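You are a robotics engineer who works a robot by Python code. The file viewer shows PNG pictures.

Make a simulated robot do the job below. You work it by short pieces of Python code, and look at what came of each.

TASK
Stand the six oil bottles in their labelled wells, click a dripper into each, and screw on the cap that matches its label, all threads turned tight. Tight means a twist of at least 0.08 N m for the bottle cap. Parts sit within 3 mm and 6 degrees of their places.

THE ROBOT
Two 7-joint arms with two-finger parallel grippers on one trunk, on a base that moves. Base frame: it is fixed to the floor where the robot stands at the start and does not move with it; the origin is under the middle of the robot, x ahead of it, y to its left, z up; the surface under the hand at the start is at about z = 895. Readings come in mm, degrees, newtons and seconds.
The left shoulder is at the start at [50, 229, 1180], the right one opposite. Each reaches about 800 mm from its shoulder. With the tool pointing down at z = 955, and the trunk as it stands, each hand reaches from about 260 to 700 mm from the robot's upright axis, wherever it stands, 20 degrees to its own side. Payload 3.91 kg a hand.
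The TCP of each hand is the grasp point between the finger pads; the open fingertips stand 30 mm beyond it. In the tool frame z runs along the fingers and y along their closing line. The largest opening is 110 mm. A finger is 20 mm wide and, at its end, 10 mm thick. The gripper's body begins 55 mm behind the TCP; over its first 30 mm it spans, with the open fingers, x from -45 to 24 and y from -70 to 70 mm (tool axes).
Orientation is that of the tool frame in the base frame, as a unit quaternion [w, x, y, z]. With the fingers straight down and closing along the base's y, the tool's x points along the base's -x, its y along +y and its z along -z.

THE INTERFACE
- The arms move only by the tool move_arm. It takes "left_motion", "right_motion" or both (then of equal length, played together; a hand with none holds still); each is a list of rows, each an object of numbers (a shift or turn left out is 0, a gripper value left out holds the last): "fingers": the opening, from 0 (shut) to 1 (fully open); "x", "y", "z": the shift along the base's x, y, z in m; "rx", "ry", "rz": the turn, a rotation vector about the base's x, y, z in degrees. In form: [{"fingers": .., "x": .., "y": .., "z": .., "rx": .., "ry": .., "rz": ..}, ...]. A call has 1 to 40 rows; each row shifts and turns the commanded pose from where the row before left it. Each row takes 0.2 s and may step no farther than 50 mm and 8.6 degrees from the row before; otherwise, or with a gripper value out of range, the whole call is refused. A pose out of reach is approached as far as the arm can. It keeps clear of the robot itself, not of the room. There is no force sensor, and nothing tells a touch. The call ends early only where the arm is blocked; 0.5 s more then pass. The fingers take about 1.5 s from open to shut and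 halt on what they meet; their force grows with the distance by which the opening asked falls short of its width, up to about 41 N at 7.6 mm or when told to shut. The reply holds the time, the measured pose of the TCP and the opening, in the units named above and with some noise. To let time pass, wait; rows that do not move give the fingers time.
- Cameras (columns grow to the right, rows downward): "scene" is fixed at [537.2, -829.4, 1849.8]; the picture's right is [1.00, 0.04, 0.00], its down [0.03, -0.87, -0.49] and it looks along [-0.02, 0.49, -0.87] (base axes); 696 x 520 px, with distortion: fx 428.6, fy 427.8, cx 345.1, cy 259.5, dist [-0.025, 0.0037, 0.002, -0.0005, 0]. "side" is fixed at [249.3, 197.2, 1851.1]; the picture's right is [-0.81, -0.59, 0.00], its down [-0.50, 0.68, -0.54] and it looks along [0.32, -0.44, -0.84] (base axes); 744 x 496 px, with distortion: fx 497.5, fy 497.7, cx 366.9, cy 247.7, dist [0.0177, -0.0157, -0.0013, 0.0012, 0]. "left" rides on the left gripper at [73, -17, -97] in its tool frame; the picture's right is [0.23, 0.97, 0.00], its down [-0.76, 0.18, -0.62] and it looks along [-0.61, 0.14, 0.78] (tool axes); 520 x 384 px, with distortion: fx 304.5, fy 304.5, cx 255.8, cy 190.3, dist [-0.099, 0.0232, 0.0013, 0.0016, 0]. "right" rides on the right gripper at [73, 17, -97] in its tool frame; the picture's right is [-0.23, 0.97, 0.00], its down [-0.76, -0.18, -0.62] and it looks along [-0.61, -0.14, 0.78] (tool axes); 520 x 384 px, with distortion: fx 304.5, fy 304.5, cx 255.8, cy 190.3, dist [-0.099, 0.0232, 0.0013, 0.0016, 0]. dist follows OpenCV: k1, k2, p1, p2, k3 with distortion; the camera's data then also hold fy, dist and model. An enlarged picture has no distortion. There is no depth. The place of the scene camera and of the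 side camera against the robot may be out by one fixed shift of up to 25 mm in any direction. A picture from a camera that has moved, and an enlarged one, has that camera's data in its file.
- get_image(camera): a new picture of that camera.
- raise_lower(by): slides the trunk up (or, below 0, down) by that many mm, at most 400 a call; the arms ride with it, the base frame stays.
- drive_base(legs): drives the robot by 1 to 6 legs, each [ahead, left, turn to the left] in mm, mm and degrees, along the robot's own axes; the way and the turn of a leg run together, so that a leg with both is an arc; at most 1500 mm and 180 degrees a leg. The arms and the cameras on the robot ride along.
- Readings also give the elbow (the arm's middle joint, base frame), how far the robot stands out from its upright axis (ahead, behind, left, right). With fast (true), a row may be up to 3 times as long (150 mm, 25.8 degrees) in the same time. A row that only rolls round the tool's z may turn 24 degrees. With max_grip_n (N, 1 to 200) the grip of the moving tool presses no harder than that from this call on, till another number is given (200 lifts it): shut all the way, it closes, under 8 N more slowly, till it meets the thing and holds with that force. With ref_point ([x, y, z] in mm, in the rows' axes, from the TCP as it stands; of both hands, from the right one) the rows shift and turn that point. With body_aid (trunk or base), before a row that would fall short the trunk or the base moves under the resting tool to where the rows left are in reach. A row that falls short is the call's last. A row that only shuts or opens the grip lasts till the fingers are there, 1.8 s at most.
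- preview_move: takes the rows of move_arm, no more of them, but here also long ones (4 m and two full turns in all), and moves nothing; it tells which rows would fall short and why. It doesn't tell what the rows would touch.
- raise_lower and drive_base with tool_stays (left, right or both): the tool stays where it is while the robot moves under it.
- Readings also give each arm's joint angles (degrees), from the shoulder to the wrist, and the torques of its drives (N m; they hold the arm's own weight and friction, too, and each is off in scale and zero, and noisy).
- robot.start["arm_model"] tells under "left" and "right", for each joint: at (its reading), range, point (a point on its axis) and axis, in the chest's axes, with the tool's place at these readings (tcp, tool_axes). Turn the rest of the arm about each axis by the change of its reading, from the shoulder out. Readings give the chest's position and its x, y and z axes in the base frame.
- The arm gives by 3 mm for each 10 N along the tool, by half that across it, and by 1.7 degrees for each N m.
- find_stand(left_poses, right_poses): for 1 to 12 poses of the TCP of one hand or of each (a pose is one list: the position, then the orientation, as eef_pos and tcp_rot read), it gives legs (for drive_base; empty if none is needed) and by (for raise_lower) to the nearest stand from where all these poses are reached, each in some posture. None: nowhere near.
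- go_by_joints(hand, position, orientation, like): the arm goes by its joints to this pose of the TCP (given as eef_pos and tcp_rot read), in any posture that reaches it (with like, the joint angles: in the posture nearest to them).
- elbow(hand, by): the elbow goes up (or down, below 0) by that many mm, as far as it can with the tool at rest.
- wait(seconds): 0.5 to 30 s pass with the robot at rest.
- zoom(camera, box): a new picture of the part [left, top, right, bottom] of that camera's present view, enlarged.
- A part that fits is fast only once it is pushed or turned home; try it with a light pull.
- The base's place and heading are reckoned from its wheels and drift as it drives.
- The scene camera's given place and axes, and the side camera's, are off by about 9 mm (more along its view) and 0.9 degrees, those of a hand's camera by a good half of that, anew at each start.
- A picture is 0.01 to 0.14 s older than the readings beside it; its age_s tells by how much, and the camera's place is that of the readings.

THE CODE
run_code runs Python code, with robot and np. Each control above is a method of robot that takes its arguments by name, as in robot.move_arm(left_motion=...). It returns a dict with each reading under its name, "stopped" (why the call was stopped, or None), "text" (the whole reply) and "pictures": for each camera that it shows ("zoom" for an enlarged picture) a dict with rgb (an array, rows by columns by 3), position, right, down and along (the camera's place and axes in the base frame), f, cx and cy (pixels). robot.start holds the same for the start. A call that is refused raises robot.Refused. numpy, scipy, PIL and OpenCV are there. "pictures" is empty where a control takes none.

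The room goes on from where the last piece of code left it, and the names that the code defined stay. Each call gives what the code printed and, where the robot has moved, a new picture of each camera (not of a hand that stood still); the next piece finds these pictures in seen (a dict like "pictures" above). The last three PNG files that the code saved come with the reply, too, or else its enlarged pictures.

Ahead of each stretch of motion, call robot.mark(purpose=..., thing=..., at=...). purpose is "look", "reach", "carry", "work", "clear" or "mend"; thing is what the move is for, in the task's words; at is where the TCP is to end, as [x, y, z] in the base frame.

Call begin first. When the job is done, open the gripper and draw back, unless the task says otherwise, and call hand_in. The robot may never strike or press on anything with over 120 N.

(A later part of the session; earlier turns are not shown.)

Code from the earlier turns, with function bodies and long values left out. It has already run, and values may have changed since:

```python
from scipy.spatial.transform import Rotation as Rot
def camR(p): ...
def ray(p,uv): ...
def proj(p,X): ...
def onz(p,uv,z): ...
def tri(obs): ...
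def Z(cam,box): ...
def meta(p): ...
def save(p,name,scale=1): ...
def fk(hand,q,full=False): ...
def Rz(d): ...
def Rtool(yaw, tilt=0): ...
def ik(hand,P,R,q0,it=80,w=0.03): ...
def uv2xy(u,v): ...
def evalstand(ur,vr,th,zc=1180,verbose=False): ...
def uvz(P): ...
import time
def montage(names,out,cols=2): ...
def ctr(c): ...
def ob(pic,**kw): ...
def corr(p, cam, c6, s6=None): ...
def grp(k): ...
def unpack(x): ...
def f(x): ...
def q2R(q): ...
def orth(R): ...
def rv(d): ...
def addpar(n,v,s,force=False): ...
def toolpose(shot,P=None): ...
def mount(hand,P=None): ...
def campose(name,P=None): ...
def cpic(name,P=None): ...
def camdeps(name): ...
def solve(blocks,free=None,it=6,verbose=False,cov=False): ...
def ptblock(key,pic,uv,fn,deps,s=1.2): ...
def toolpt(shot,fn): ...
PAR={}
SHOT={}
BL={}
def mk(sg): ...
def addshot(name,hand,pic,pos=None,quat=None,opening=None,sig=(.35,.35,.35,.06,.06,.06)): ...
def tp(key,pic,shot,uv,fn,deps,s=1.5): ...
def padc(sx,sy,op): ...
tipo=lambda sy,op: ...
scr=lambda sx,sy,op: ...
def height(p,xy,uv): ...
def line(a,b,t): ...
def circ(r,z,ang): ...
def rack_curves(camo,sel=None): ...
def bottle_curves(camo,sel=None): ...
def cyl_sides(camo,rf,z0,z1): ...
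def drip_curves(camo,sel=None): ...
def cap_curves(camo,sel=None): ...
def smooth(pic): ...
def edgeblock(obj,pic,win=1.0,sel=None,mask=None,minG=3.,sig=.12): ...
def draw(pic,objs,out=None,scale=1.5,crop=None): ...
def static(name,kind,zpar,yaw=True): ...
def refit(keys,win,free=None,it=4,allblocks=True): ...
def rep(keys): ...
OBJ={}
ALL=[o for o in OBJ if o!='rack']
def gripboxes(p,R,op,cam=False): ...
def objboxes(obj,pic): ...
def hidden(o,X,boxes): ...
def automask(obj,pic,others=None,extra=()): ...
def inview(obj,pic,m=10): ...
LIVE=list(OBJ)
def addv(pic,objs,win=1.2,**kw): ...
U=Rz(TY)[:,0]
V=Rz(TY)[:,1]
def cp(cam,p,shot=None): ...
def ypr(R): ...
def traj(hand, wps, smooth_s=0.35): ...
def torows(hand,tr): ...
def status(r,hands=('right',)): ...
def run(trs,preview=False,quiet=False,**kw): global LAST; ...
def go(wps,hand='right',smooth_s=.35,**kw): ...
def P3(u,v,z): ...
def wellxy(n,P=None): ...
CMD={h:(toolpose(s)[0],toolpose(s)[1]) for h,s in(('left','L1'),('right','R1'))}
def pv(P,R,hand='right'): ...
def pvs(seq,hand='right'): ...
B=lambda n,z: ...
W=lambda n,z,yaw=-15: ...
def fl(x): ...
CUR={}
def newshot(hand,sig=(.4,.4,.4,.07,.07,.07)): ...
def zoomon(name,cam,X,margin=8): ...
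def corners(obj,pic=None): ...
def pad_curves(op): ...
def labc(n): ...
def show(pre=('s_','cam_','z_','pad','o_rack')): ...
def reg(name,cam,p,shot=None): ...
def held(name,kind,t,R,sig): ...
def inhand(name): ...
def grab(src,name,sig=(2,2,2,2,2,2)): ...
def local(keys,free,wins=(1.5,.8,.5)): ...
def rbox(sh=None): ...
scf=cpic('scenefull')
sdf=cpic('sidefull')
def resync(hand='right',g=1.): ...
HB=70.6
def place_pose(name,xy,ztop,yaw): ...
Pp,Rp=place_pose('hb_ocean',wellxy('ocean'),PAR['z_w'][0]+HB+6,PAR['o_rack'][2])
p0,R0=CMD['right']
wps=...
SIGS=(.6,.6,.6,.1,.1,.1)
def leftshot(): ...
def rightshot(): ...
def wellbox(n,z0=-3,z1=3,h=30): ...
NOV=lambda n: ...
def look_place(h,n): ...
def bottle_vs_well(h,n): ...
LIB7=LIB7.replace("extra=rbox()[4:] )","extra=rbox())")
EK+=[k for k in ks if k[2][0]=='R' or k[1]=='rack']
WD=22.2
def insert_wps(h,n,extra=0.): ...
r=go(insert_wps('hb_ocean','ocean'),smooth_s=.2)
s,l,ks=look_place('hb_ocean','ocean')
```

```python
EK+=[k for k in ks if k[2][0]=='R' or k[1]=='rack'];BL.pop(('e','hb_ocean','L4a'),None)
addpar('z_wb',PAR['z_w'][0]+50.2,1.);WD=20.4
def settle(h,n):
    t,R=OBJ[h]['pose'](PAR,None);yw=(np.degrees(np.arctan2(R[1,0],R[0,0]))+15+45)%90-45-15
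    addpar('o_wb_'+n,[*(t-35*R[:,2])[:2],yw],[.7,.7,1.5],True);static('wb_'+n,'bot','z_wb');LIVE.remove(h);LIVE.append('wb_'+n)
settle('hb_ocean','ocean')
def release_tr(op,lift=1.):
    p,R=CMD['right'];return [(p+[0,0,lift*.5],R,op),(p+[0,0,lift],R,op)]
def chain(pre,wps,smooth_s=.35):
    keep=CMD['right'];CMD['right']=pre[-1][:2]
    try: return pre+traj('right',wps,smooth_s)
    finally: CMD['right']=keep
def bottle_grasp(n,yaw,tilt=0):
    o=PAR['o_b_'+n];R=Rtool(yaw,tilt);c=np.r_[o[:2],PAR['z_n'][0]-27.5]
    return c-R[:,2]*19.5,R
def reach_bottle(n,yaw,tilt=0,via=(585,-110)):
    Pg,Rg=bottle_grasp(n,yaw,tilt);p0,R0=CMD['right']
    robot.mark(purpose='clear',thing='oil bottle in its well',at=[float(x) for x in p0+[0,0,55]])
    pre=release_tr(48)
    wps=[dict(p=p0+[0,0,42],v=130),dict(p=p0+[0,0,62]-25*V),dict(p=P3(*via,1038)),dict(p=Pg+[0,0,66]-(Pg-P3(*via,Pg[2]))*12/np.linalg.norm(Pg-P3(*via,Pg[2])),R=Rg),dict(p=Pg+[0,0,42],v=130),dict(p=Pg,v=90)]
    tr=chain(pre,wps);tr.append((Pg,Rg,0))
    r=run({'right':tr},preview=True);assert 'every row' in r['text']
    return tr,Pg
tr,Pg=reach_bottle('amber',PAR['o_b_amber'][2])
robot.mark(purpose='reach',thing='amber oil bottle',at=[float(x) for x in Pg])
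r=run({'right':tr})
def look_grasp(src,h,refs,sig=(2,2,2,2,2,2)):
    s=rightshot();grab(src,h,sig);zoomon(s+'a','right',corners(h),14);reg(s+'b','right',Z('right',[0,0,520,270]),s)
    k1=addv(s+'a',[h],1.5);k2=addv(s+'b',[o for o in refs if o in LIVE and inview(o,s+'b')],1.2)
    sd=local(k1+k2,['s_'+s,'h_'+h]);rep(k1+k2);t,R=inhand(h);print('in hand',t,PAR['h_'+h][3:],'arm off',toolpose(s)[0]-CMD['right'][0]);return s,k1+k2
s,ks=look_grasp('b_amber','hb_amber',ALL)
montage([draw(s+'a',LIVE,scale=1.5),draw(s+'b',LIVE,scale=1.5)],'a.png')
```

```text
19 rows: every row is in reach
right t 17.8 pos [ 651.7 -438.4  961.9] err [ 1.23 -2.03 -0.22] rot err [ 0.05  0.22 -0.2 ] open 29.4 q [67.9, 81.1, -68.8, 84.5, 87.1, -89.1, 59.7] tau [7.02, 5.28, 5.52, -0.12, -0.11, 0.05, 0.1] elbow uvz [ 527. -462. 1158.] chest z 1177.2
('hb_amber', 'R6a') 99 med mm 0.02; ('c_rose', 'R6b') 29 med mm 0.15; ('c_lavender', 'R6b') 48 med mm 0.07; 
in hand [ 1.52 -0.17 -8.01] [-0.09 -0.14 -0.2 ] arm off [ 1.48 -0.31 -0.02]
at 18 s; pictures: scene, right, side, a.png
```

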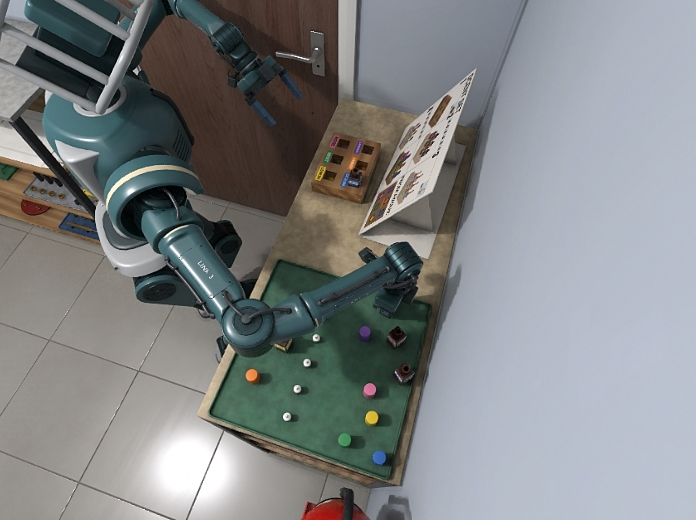

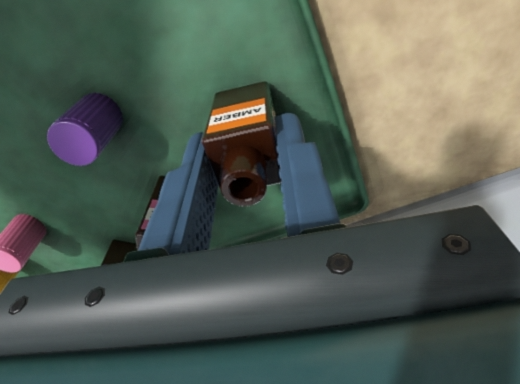

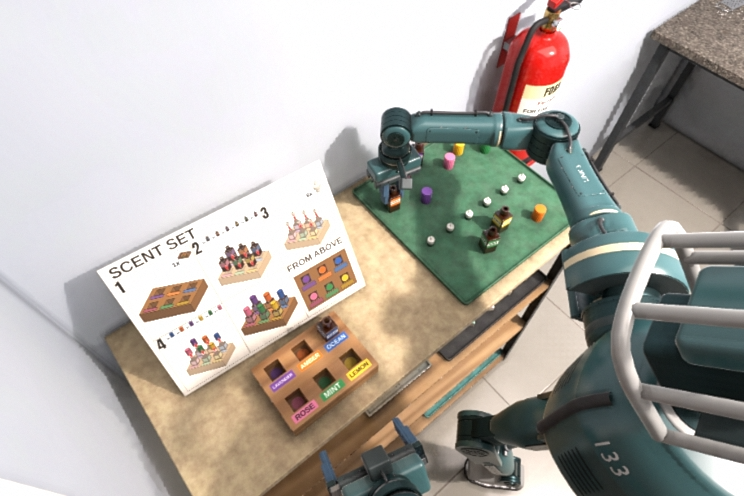

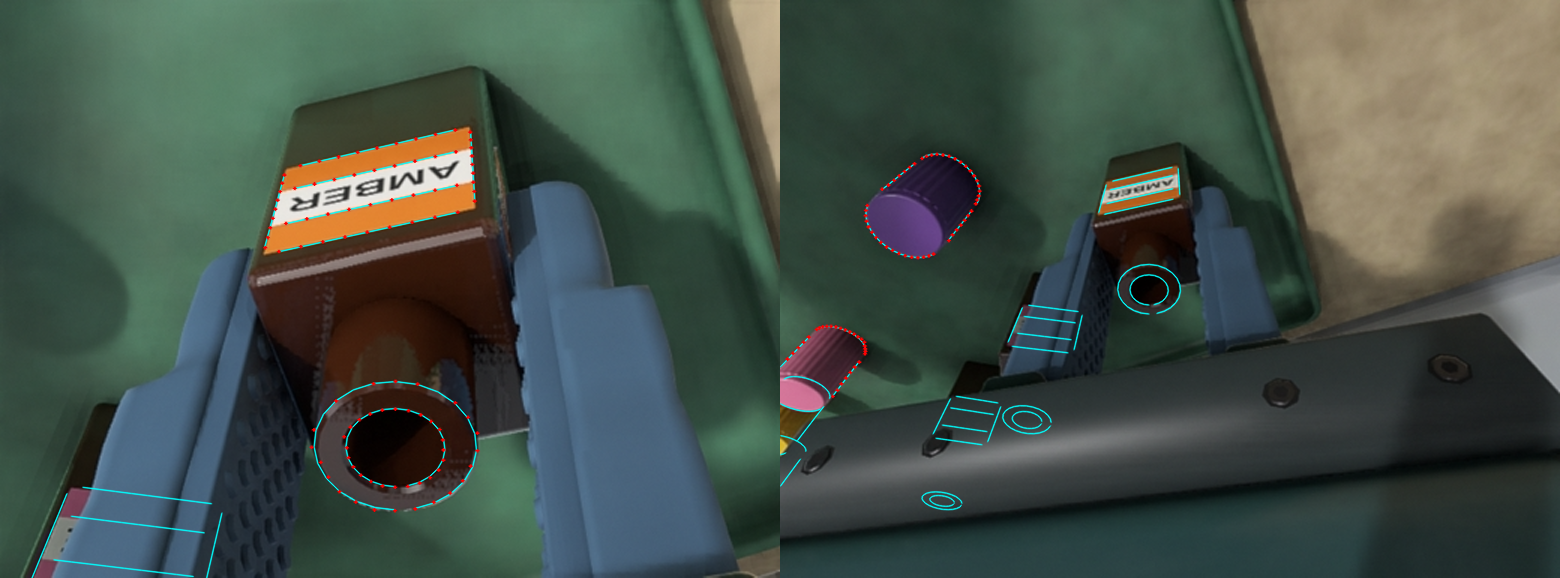

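```python
def carry_bottle(n,zc=1068,via=(588,-110),back=15):
    h='hb_'+n;Pp,Rp=place_pose(h,wellxy(n),PAR['z_w'][0]+HB+5,PAR['o_rack'][2]);p0,R0=CMD['right'];dz=Pp[2]-1005.6
    d=P3(*via,p0[2])-p0;d/=np.linalg.norm(d)
    wps=[dict(p=p0+[0,0,50],v=150),dict(p=p0+[0,0,85]+back*d),dict(p=P3(*via,zc+dz)+np.r_[(Pp[:2]-wellxy(n)),0],R=Rp),dict(p=np.r_[Pp[:2]-6*V[:2],zc+dz]),dict(p=Pp+[0,0,25],v=160),dict(p=Pp,v=70)]
    r=go(wps,preview=True);assert 'every row' in r['text']
    robot.mark(purpose='carry',thing=n+' oil bottle',at=[float(x) for x in Pp-[0,0,25.4]])
    go(wps)
    s,l,ks=look_place(h,n);e=bottle_vs_well(h,n);print('arm off',toolpose(s)[0]-CMD['right'][0])
    montage([draw(s+'b',LIVE,scale=1.5),draw(l+'a',LIVE,scale=1.5)],'a.png');return ks,e
ks,e=carry_bottle('amber')
```

```text
17 rows: every row is in reach
right t 21.6 pos [ 576.8  -21.3 1005.1] err [-0.14  0.15 -1.1 ] rot err [-0.04  0.11 -0.09] open 29.4 q [85.7, 25.0, -79.1, 71.8, 84.0, -97.6, 91.5] tau [14.57, 0.49, 5.17, -0.08, -0.11, 0.11, 0.07] elbow uvz [ 548. -170. 1160.] chest z 1176.7
('hb_amber', 'R7a') 100 med mm 0.04; ('rack', 'R7b') 194 med mm 0.03; ('rack', 'L5b') 382 med mm 0.1; ('hb_amber', 'L5a') 101 med mm 0.14; ('rack', 'L5a') 141 med mm 0.06; 
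bottom vs well (u,v,z) [ 0.05 -0.33  5.35] top [-0.28 -0.11 75.95] yaw,tilts [ 0.09 -0.27 -0.18] inhand [ 1.81 -0.11 -8.38 -0.1  -0.47 -0.33]
arm off [-0.05 -0.2  -0.04]
at 22 s; pictures: scene, right, side, a.png
```

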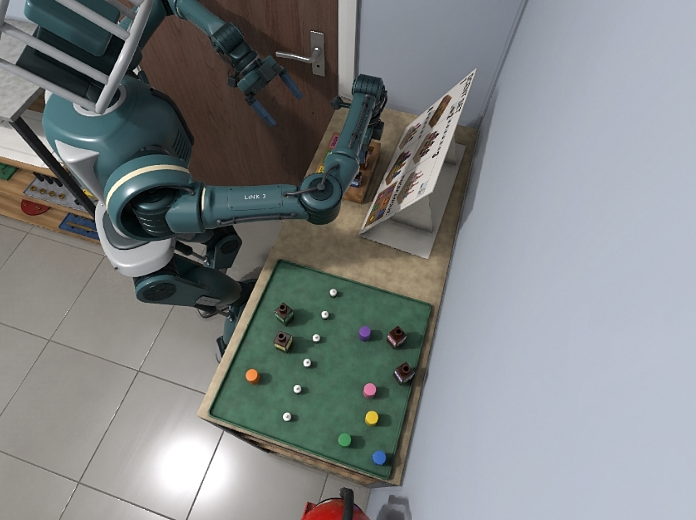

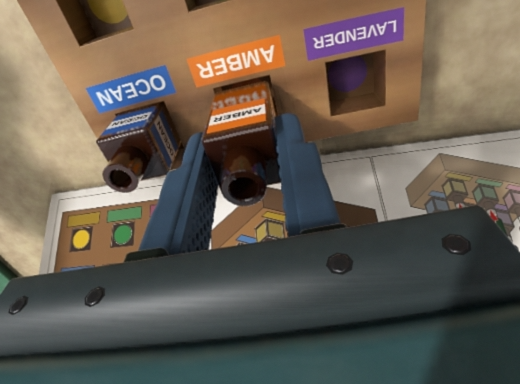

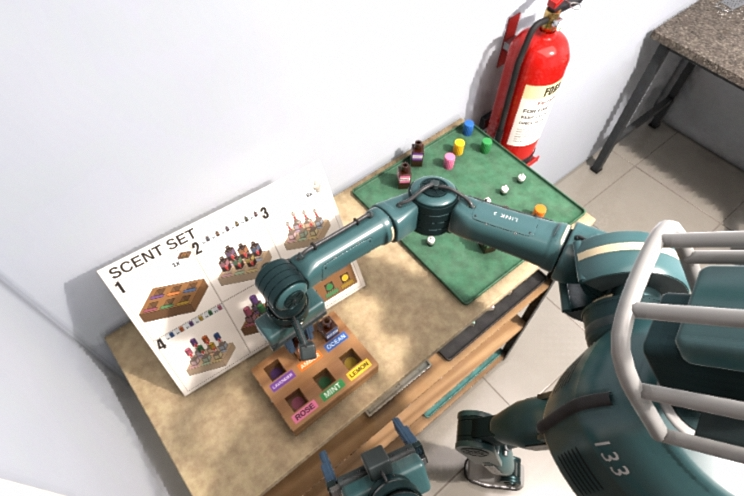

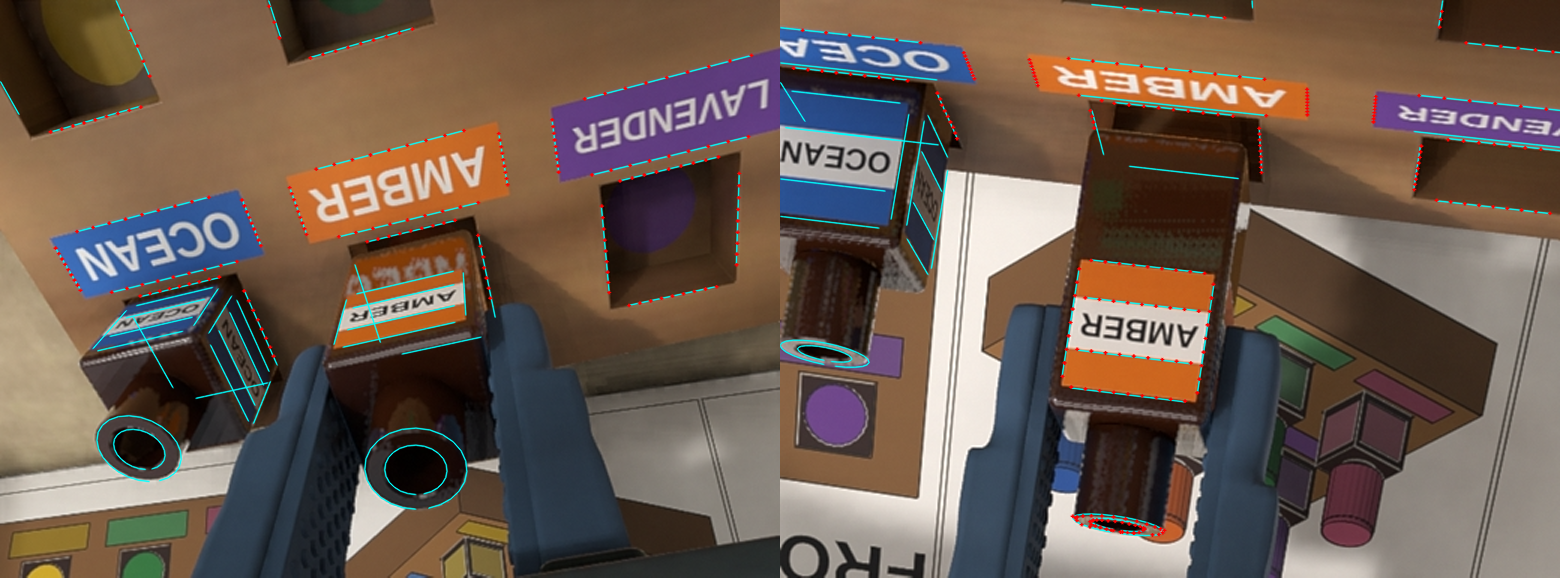

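```python
def insert_bottle(n):
    h='hb_'+n;resync(g=1.);go(insert_wps(h,n,.3),smooth_s=.2)
    s,l,ks=look_place(h,n);e=bottle_vs_well(h,n);print('arm off',toolpose(s)[0]-CMD['right'][0])
    montage([draw(s+'b',LIVE,scale=1.5),draw(l+'a',LIVE,scale=1.5)],'a.png');return ks,e
EK+=ks
ks,e=insert_bottle('amber');EK+=ks
def bodypts(op):
    B=[((-24,24),(-66,66),(-90,-55)),((-24,24),(-60,60),(-112,-70)),((-46,-24),(-25,25),(-115,-65)),((-15,15),(-op/2-20,op/2+20),(-60,-40)),((-10,10),(-op/2-15,op/2+15),(-40,30))]
    P=[[x,y,z] for X,Y,Zz in B for x in X for y in Y for z in Zz]
    P+=[[48*np.cos(a),48*np.sin(a),z] for a in np.linspace(0,6.28,24) for z in(-115,-230)]
    return np.array(P,float)
for yw,tl_ in [(-55.5,0),(-55.5,15),(-55.5,20),(-55.5,25),(34.5,20)]:
    Pg,Rg=bottle_grasp('lavender',yw,tl_);X=uvz(bodypts(48)@Rg.T+Pg);print(yw,tl_,X[:,0].max())
Pg,Rg=bottle_grasp('rose',40.1,0);print(uvz(bodypts(48)@Rg.T+Pg)[:,0].max())
```

```text
resync [-0.05 -0.2  -0.04] [-0.17  0.11 -0.04]
right t 23.3 pos [577.8 -22.3 980.1] err [ 0.65 -0.71 -0.01] rot err [-0.12 -0.21  0.04] open 29.4 q [83.2, 25.0, -79.7, 71.8, 82.4, -95.2, 91.3] tau [14.34, 0.77, 5.35, 0.38, -0.12, 0.08, 0.16] elbow uvz [ 550. -172. 1148.] chest z 1176.7
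('hb_amber', 'R8a') 100 med mm 0.05; ('rack', 'R8b') 175 med mm 0.03; ('rack', 'L6b') 375 med mm 0.11; ('hb_amber', 'L6a') 100 med mm 0.16; ('rack', 'L6a') 135 med mm 0.06; 
bottom vs well (u,v,z) [  0.45  -0.11 -20.1 ] top [ 0.11  0.13 50.5 ] yaw,tilts [ 0.08 -0.27 -0.2 ] inhand [ 1.84 -0.07 -8.39 -0.03 -0.46 -0.3 ]
arm off [0.2  0.03 0.6 ]
-55.5 0 872.3712541443114
-55.5 15 857.0940840906707
-55.5 20 851.9042948769936
-55.5 25 846.8451511877713
34.5 20 859.5015051809321
844.2946612156832
at 23 s; pictures: scene, right, side, a.png
```

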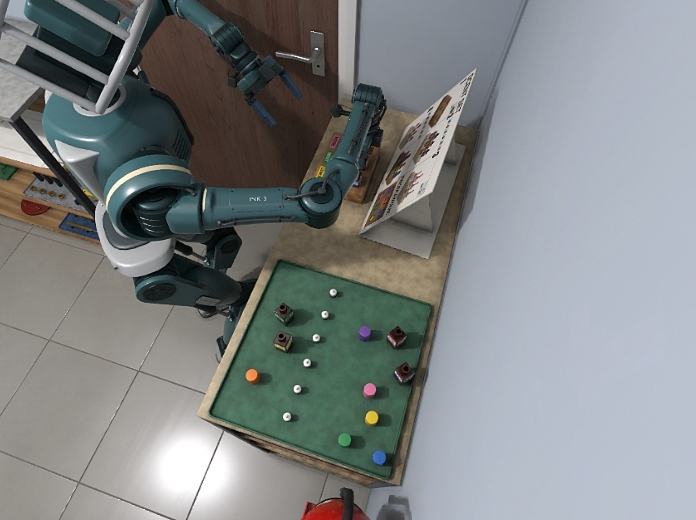

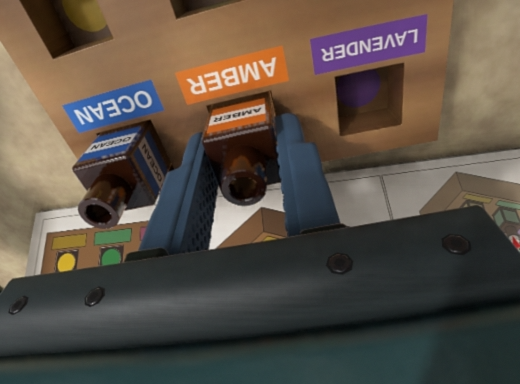

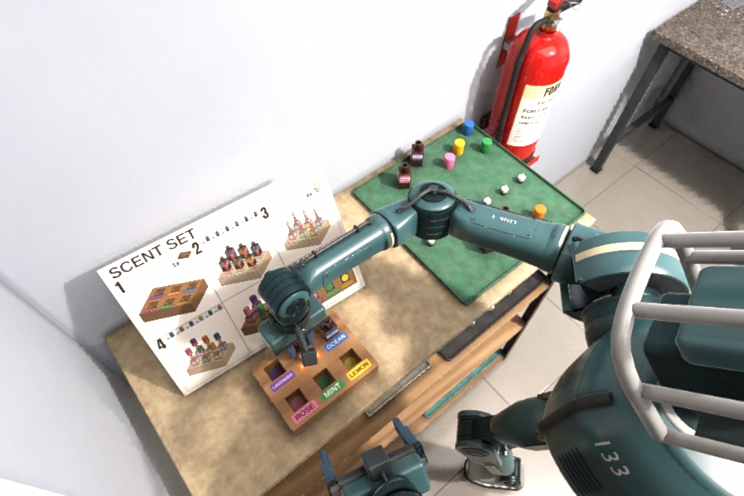

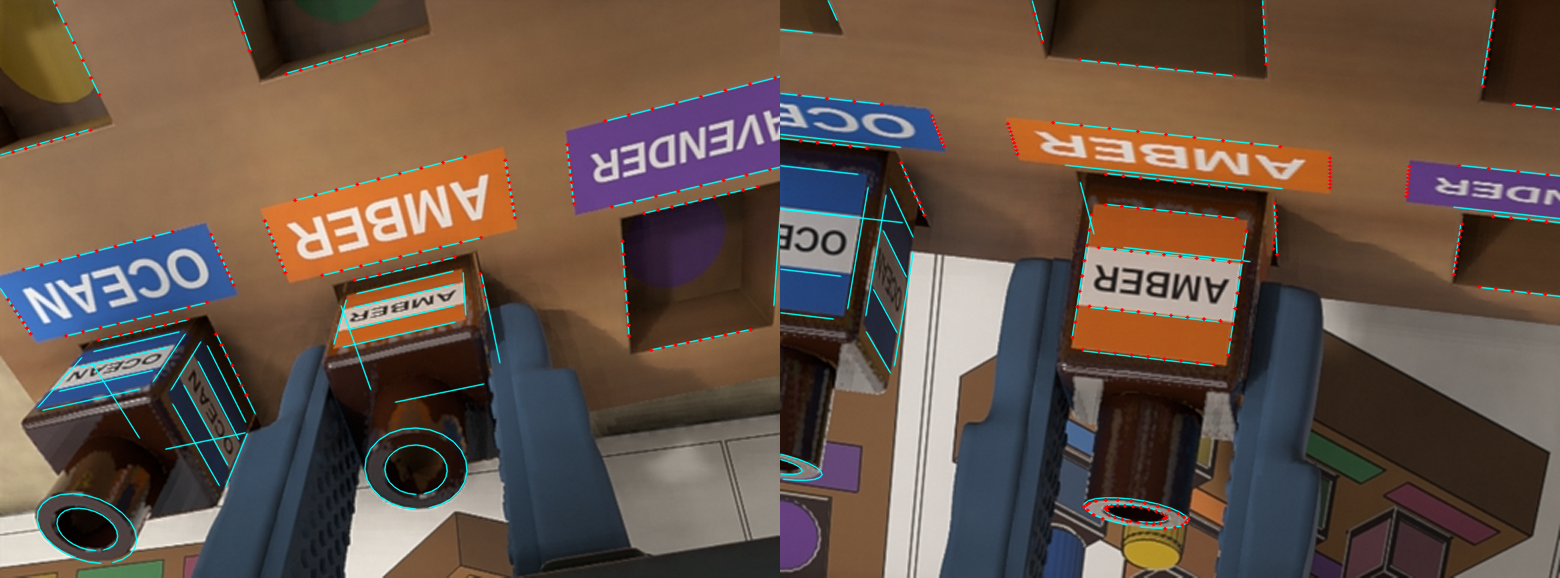

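```python
settle('hb_amber','amber')
def clear(thing,op=48,up=46):
    p0,R0=CMD['right'];robot.mark(purpose='clear',thing=thing,at=[float(x) for x in p0+[0,0,up]])
    run({'right':chain(release_tr(op),[dict(p=p0+[0,0,up],v=150)],.2)},quiet=True)
def reach_bottle(n,yaw,tilt=0,via=(585,-110)):
    Pg,Rg=bottle_grasp(n,yaw,tilt);p0,R0=CMD['right'];d=Pg-P3(*via,Pg[2]);d/=np.linalg.norm(d)
    Rv=Slerp([0,1],Rot.from_matrix([R0,Rg]))(.45).as_matrix()
    wps=[dict(p=P3(*via,1040),R=Rv),dict(p=Pg+[0,0,70]-14*d,R=Rg),dict(p=Pg+[0,0,44],v=130),dict(p=Pg,v=90)]
    tr=traj('right',wps);tr.append((Pg,Rg,0))
    r=run({'right':tr},preview=True);assert 'every row' in r['text']
    print('max u',max(uvz(bodypts(48)@R.T+p)[:,0].max() for p,R,_ in tr))
    robot.mark(purpose='reach',thing=n+' oil bottle',at=[float(x) for x in Pg])
    run({'right':tr})
    s,ks=look_grasp('b_'+n,'hb_'+n,ALL)
    montage([draw(s+'a',LIVE,scale=1.5),draw(s+'b',LIVE,scale=1.5)],'a.png');return ks
from scipy.spatial.transform import Slerp
clear('amber oil bottle')
ks=reach_bottle('lavender',PAR['o_b_lavender'][2]-90,22)
```

```text
19 rows: every row is in reach
max u 849.8429437273562
right t 30.6 pos [ 677.3 -585.9  960.7] err [-0.3  -1.01 -0.  ] rot err [-0.01 -0.03 -0.12] open 29.5 q [71.4, 90.6, -78.7, 81.1, 69.5, -78.1, 79.8] tau [5.13, 4.88, 5.07, -1.1, -0.45, 0.15, 0.09] elbow uvz [ 499. -500. 1175.] chest z 1176.3
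('hb_lavender', 'R9a') 95 med mm 0.04; ('c_ocean', 'R9b') 20 med mm 0.5; ('b_rose', 'R9b') 31 med mm 0.11; ('c_rose', 'R9b') 48 med mm 0.13; ('c_mint', 'R9b') 47 med mm 0.34; ('c_lemon', 'R9b') 36 med mm 0.17; 
in hand [-9.38 -0.03 -6.61] [ 0.   -0.74 -0.22] arm off [1.35 0.01 0.21]
at 31 s; pictures: scene, right, side, a.png
```

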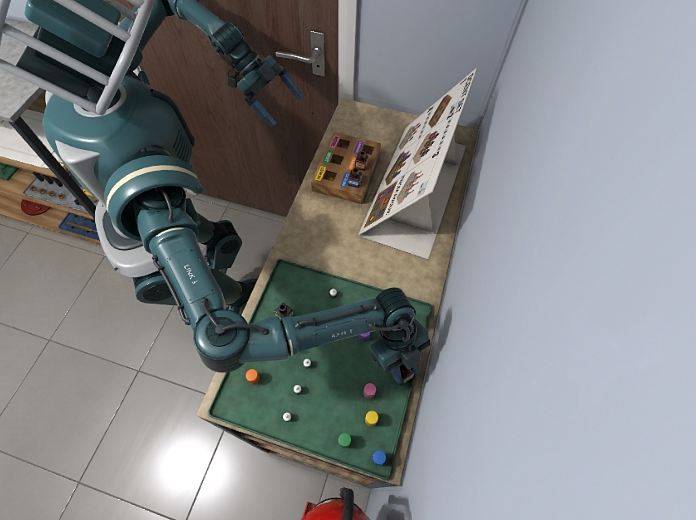

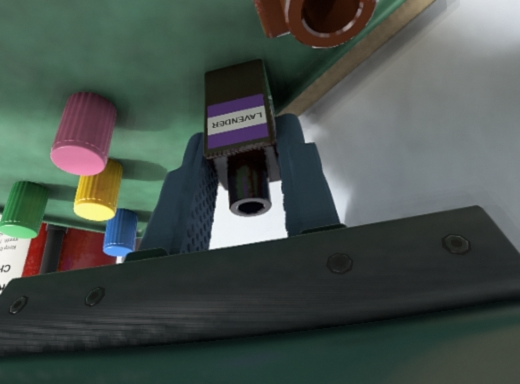

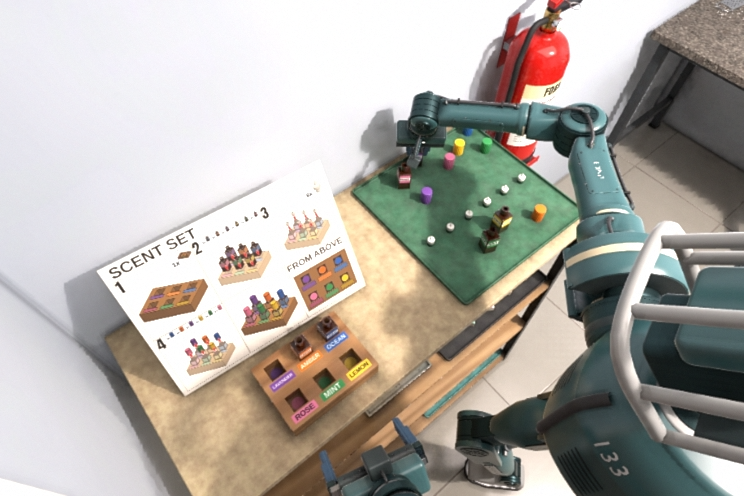

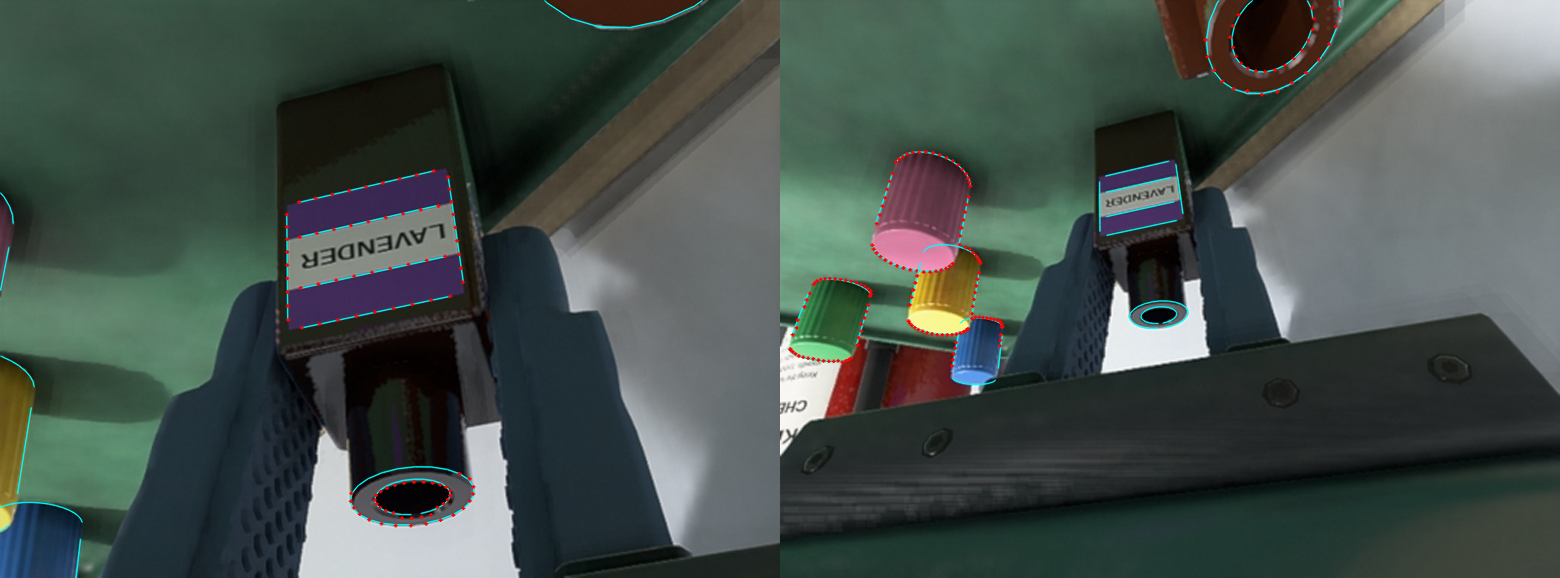

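```python
s=CUR['right'];EK+=ks
zoomon(s+'c','right',np.vstack([corners('c_'+n) for n in('ocean','mint','lemon','rose')]),4)
EK+=addv(s+'c',['c_ocean','c_mint','c_lemon','c_rose'],1.)
BL.pop(('e','c_ocean',s+'b'),None);EK=[k for k in EK if k in BL]
t0=time.time();SD=refit([k for k in EK if k[2].startswith(s)],.7);print(time.time()-t0);show(('cam_','z_','o_rack','o_c_','o_d','o_b_'))
ks,e=carry_bottle('lavender')
```

```text
3.62910532951355
cam_scene [ 13.96 -10.46  -5.06  -0.87   0.54  -0.73] [0.66 0.46 0.69 0.02 0.03 0.03]
cam_side [-7.28 -5.12  7.75  0.25 -0.05  0.17] [0.5  0.45 0.69 0.02 0.03 0.03]
cam_left [-4.19 -1.2  -8.41 -0.27 -0.04  0.38] [0.38 0.4  0.36 0.03 0.05 0.03]
cam_right [ 3.72  2.34  0.71 -0.15  0.28  0.1 ] [0.15 0.23 0.33 0.05 0.04 0.04]
z_n [970.1] [0.35]
z_c [934.67] [0.37]
z_w [938.46] [0.34]
o_rack [540.91 -11.95 -15.04] [0.23 0.21 0.04]
o_b_ocean [ 581.12 -428.1    12.39] [0.22 0.21 0.13]
o_c_ocean [ 629.37 -759.94] [0.38 0.4 ]
o_b_amber [ 650.01 -436.64  -26.94] [0.23 0.23 0.16]
o_c_amber [ 355.09 -610.6 ] [0.31 0.33]
o_b_rose [ 666.62 -510.93   40.08] [0.26 0.26 0.16]
o_c_rose [ 608.8  -628.86] [0.3  0.31]
o_b_mint [ 409.17 -467.17  -36.53] [0.24 0.25 0.14]
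o_c_mint [ 559.67 -730.24] [0.35 0.37]
o_b_lemon [ 413.99 -533.12  -21.32] [0.26 0.27 0.12]
o_c_lemon [ 613.72 -685.16] [0.33 0.35]
o_b_lavender [ 681.07 -591.28   34.41] [0.3  0.3  0.18]
o_c_lavender [ 595.55 -501.74] [0.25 0.25]
z_f [917.36] [0.36]
o_d1 [ 518.07 -400.55] [0.21 0.21]
o_d2 [ 501.95 -458.32] [0.23 0.24]
o_d3 [ 485.78 -516.07] [0.25 0.26]
o_d4 [ 469.62 -573.87] [0.28 0.29]
o_d5 [ 453.5  -631.65] [0.31 0.32]
o_d6 [ 437.36 -689.39] [0.34 0.35]
22 rows: every row is in reach
right t 35.4 pos [ 584.1   39.7 1004.6] err [-1.45 -0.53  0.22] rot err [-0.12  0.21  0.02] open 29.5 q [89.8, 12.3, -88.1, 67.1, 67.9, -95.2, 98.8] tau [15.07, 0.76, 4.88, -0.92, -0.55, 0.08, 0.06] elbow uvz [ 517. -110. 1173.] chest z 1174.4
('hb_lavender', 'R10a') 101 med mm 0.05; ('rack', 'R10b') 111 med mm 0.03; ('rack', 'L7b') 360 med mm 0.1; ('hb_lavender', 'L7a') 100 med mm 0.1; ('rack', 'L7a') 88 med mm 0.06; 
bottom vs well (u,v,z) [-0.84 -0.9   5.84] top [-0.8  -0.83 76.44] yaw,tilts [ 0.07  0.03 -0.05] inhand [-9.37 -0.03 -6.89 -0.07 -0.53 -0.2 ]
arm off [-0.8  -0.65  0.68]
at 35 s; pictures: scene, right, side, a.png
```

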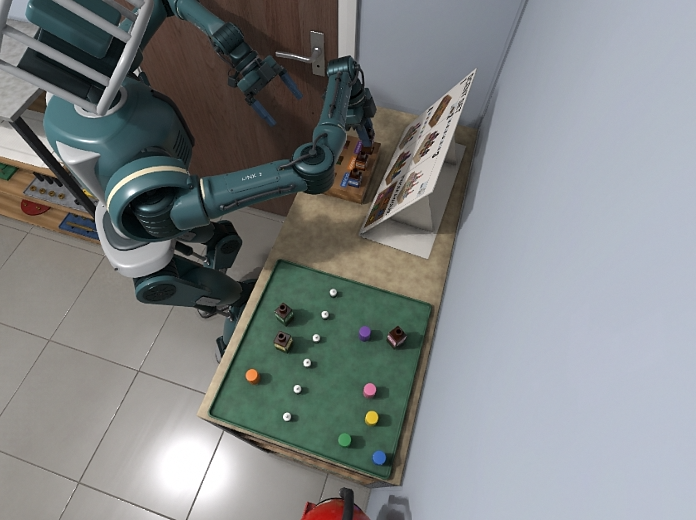

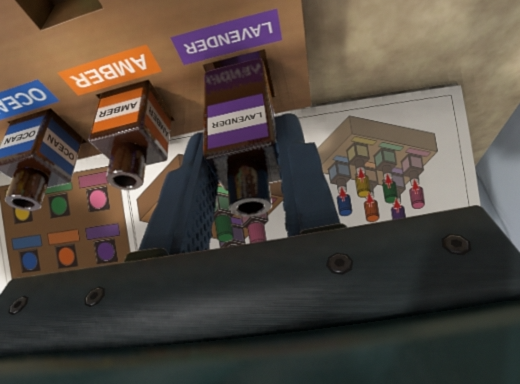

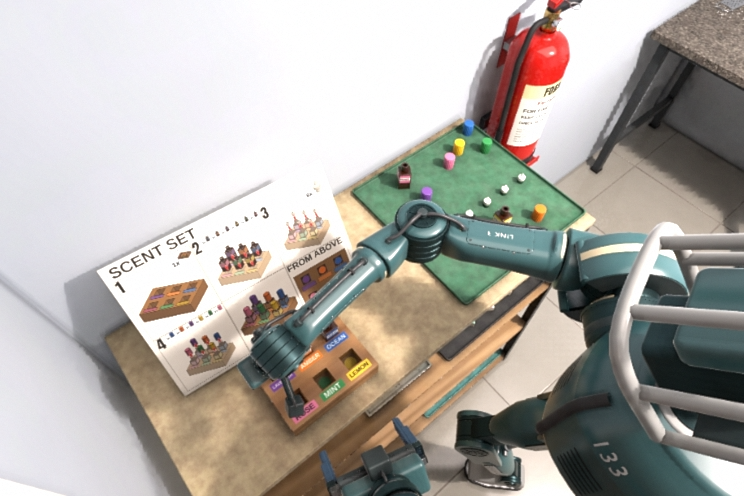

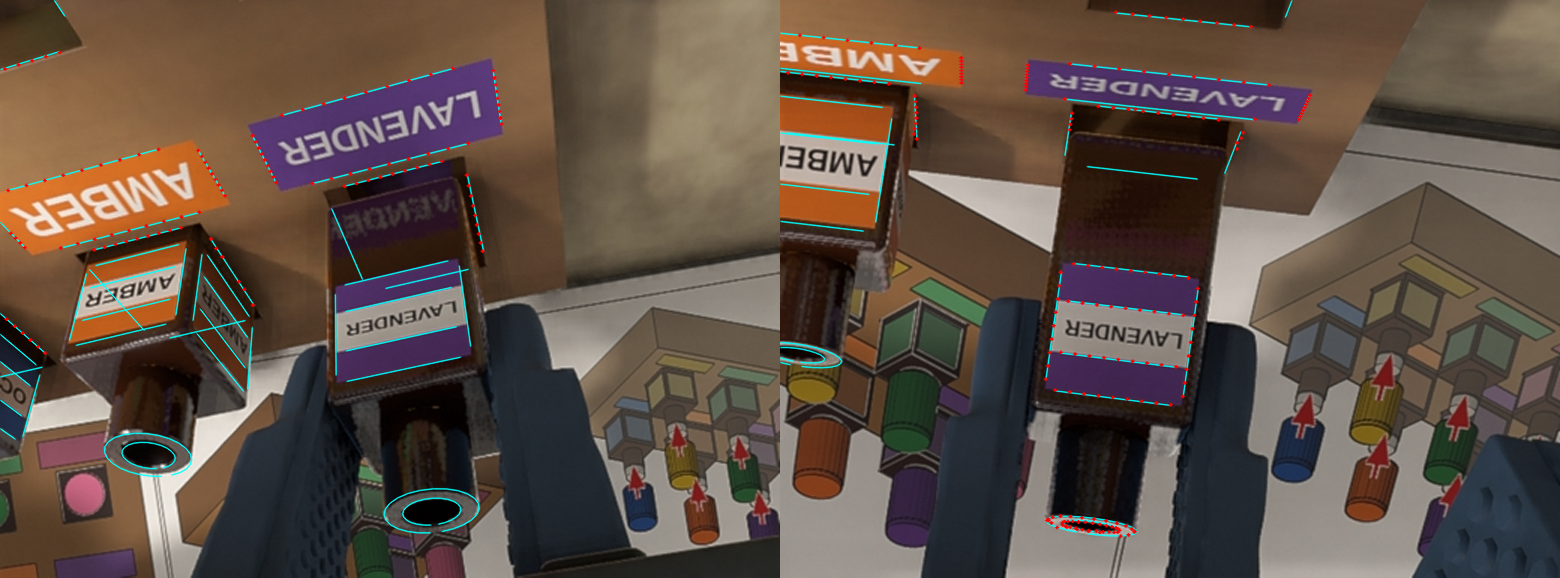

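```python
EK+=ks
ks,e=insert_bottle('lavender');EK+=ks
```

```text
resync [-0.8  -0.65  0.68] [-0.09  0.12 -0.03]
right t 36.8 pos [586.2  40.7 978.9] err [0.45 0.51 0.39] rot err [0.05 0.   0.03] open 29.5 q [87.2, 12.2, -88.8, 66.6, 66.0, -93.0, 99.3] tau [13.83, 0.15, 4.03, -0.32, -0.41, -0.01, 0.15] elbow uvz [ 517. -113. 1163.] chest z 1174.5
('hb_lavender', 'R11a') 94 med mm 0.04; ('rack', 'R11b') 99 med mm 0.03; ('rack', 'L8b') 365 med mm 0.1; ('hb_lavender', 'L8a') 97 med mm 0.09; ('rack', 'L8a') 99 med mm 0.05; 
bottom vs well (u,v,z) [  0.41  -0.19 -20.44] top [ 0.27 -0.16 50.16] yaw,tilts [-0.01 -0.12 -0.02] inhand [-9.41 -0.02 -6.8   0.02 -0.52 -0.14]
arm off [ 0.17 -0.23  0.32]
at 37 s; pictures: scene, right, side, a.png
```

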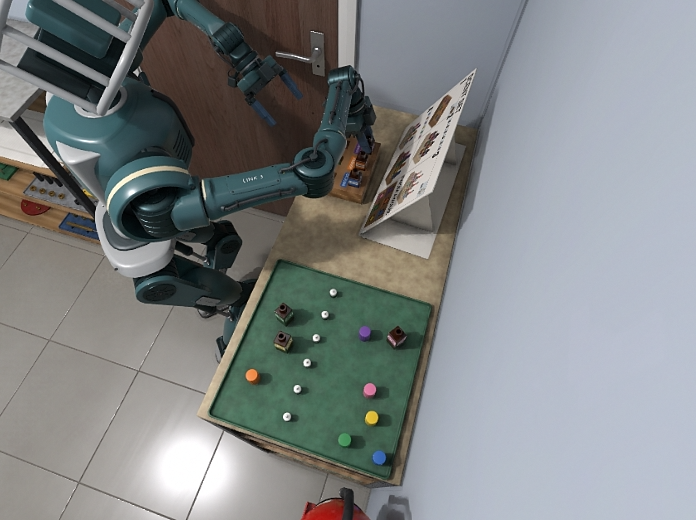

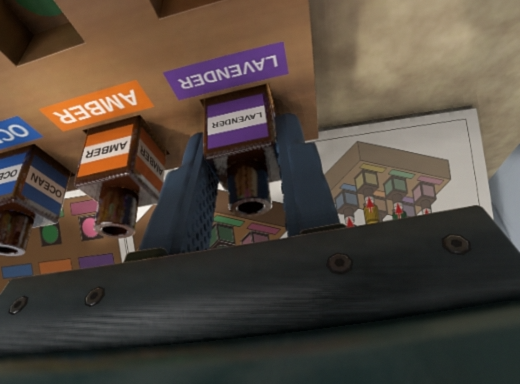

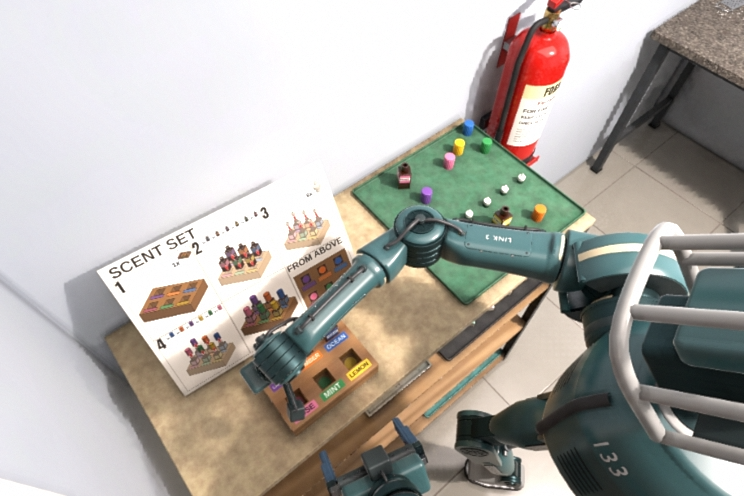

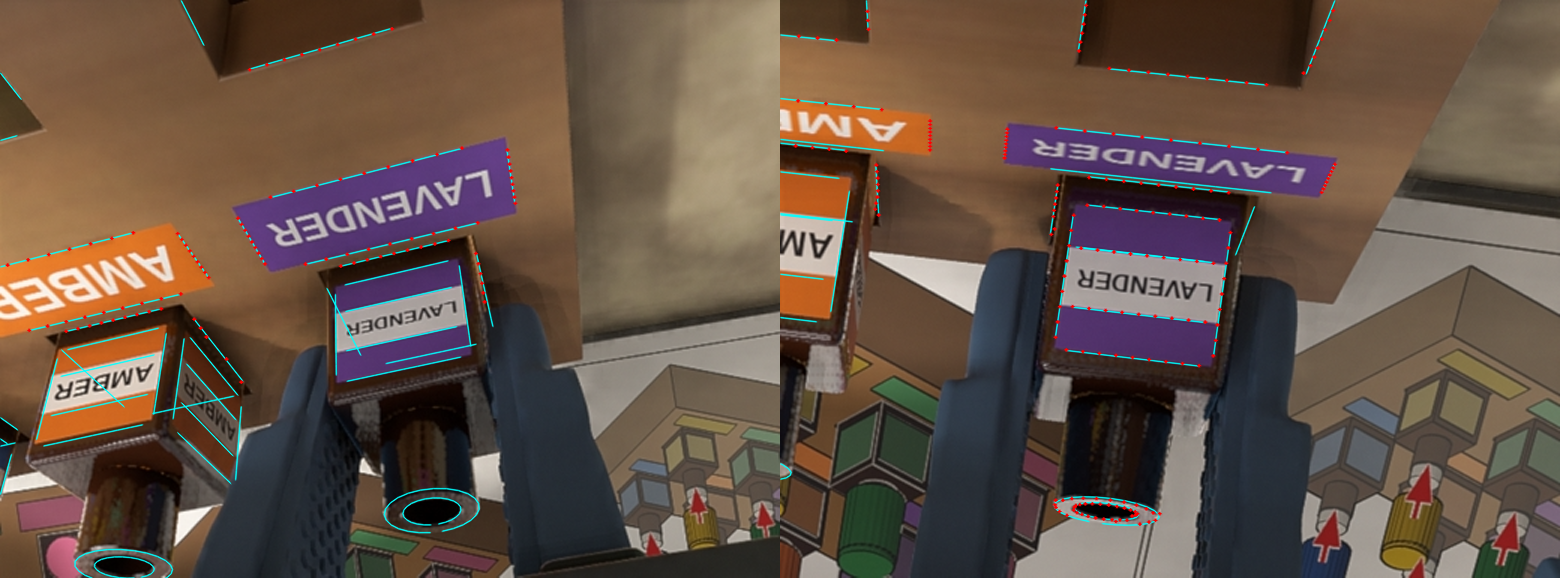

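```python
settle('hb_lavender','lavender')
clear('lavender oil bottle',46,50)
ks=reach_bottle('lemon',PAR['o_b_lemon'][2],0,via=(545,-110));EK+=ks
```

```text
20 rows: every row is in reach
max u 586.2724669374561
right t 43.8 pos [ 415.1 -533.6  961.7] err [ 1.11 -0.48 -0.4 ] rot err [ 0.11 -0.02 -0.11] open 29.3 q [89.3, 131.0, -94.2, 129.7, 87.4, -86.0, 50.3] tau [-2.73, 0.38, 4.47, -0.42, -0.08, 0.07, 0.13] elbow uvz [ 308. -603. 1173.] chest z 1172.1
('hb_lemon', 'R12a') 99 med mm 0.01; ('c_amber', 'R12b') 48 med mm 0.04; ('b_mint', 'R12b') 101 med mm 0.09; ('d2', 'R12b') 44 med mm 0.09; ('d3', 'R12b') 19 med mm 0.07; ('d4', 'R12b') 30 med mm 0.09; ('d6', 'R12b') 20 med mm 0.24; 
in hand [ 1.19 -0.06 -8.09] [-0.11 -0.09 -0.13] arm off [ 1.11 -0.58 -0.  ]
at 44 s; pictures: scene, right, side, a.png
```

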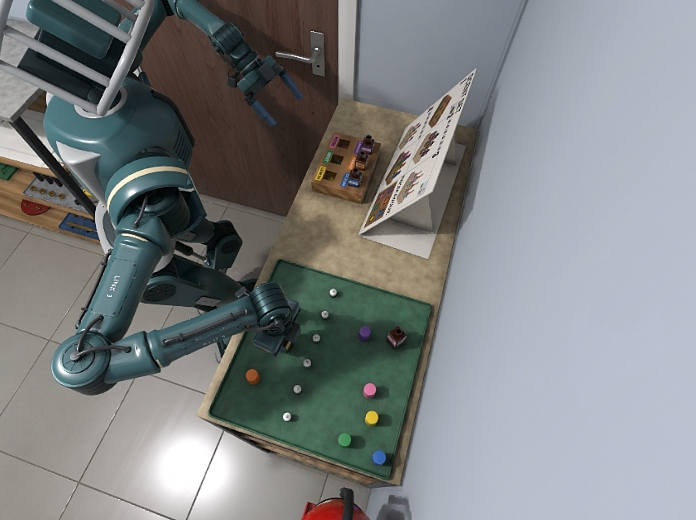

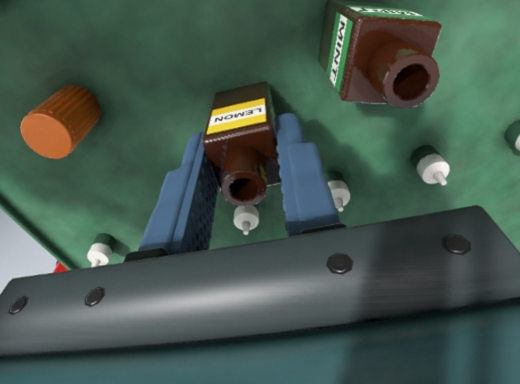

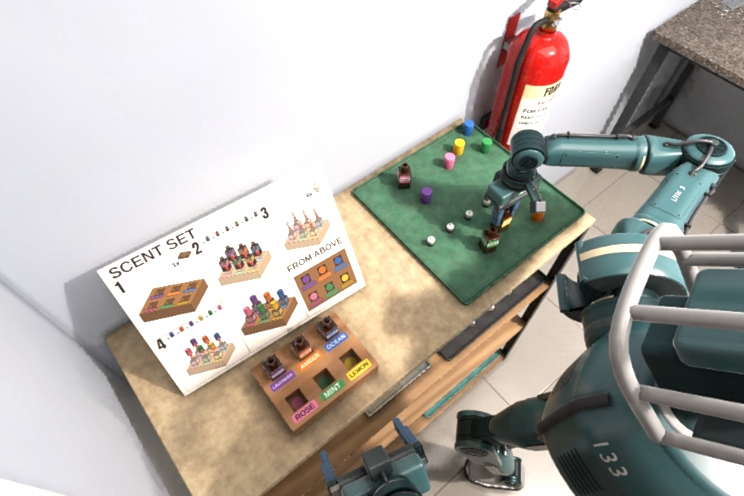

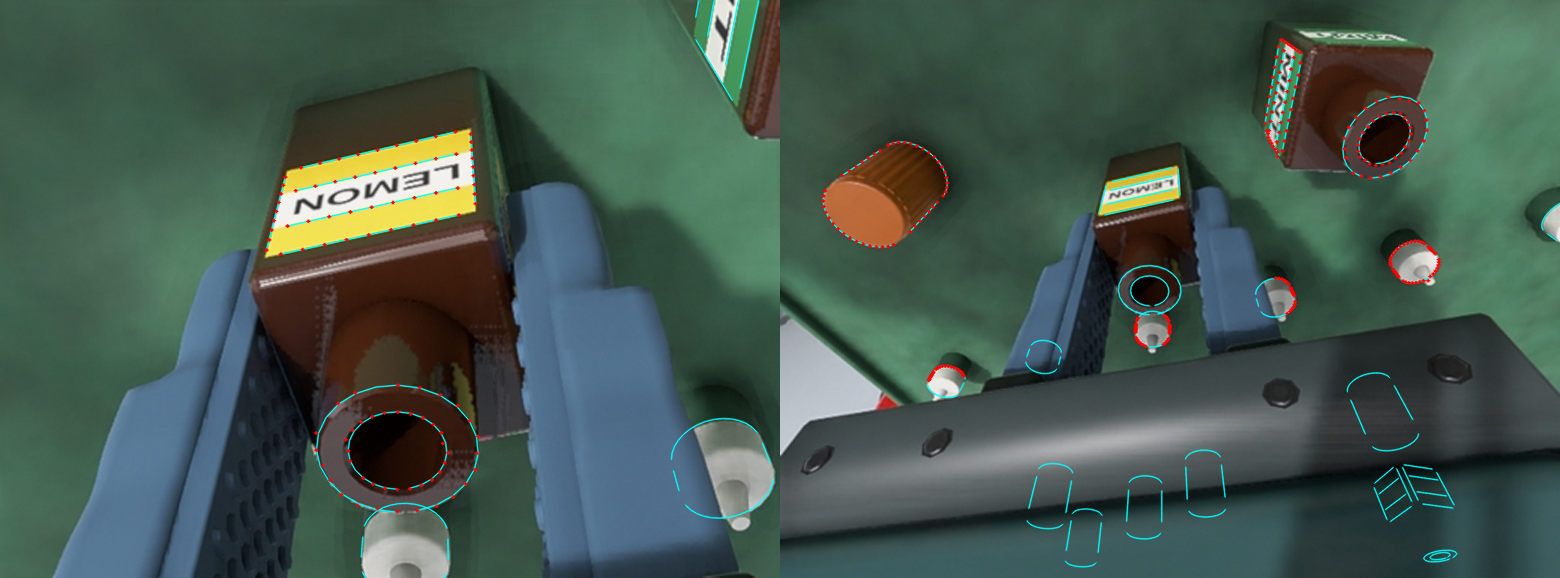

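```python
ks,e=carry_bottle('lemon',zc=1048,via=(510,-110),back=4);EK+=ks
```

```text
17 rows: every row is in reach
right t 47.5 pos [ 490.5  -62.7 1004.4] err [-0.76 -0.03 -1.56] rot err [ 0.18  0.1  -0.21] open 29.3 q [86.0, 35.5, -81.7, 99.6, 87.9, -96.2, 109.3] tau [12.51, 0.89, 5.63, -0.23, -0.15, 0.17, 0.05] elbow uvz [ 568. -223. 1163.] chest z 1177.2
('hb_lemon', 'R13a') 99 med mm 0.03; ('rack', 'R13b') 156 med mm 0.06; ('rack', 'L9b') 314 med mm 0.11; ('hb_lemon', 'L9a') 118 med mm 0.07; ('rack', 'L9a') 156 med mm 0.09; 
bottom vs well (u,v,z) [0.1  0.02 4.99] top [-0.04 -0.21 75.59] yaw,tilts [ 0.02 -0.11  0.19] inhand [ 1.43 -0.   -8.54 -0.17 -0.31 -0.27]
arm off [ 0.1  -0.29 -0.46]
at 48 s; pictures: scene, right, side, a.png
```

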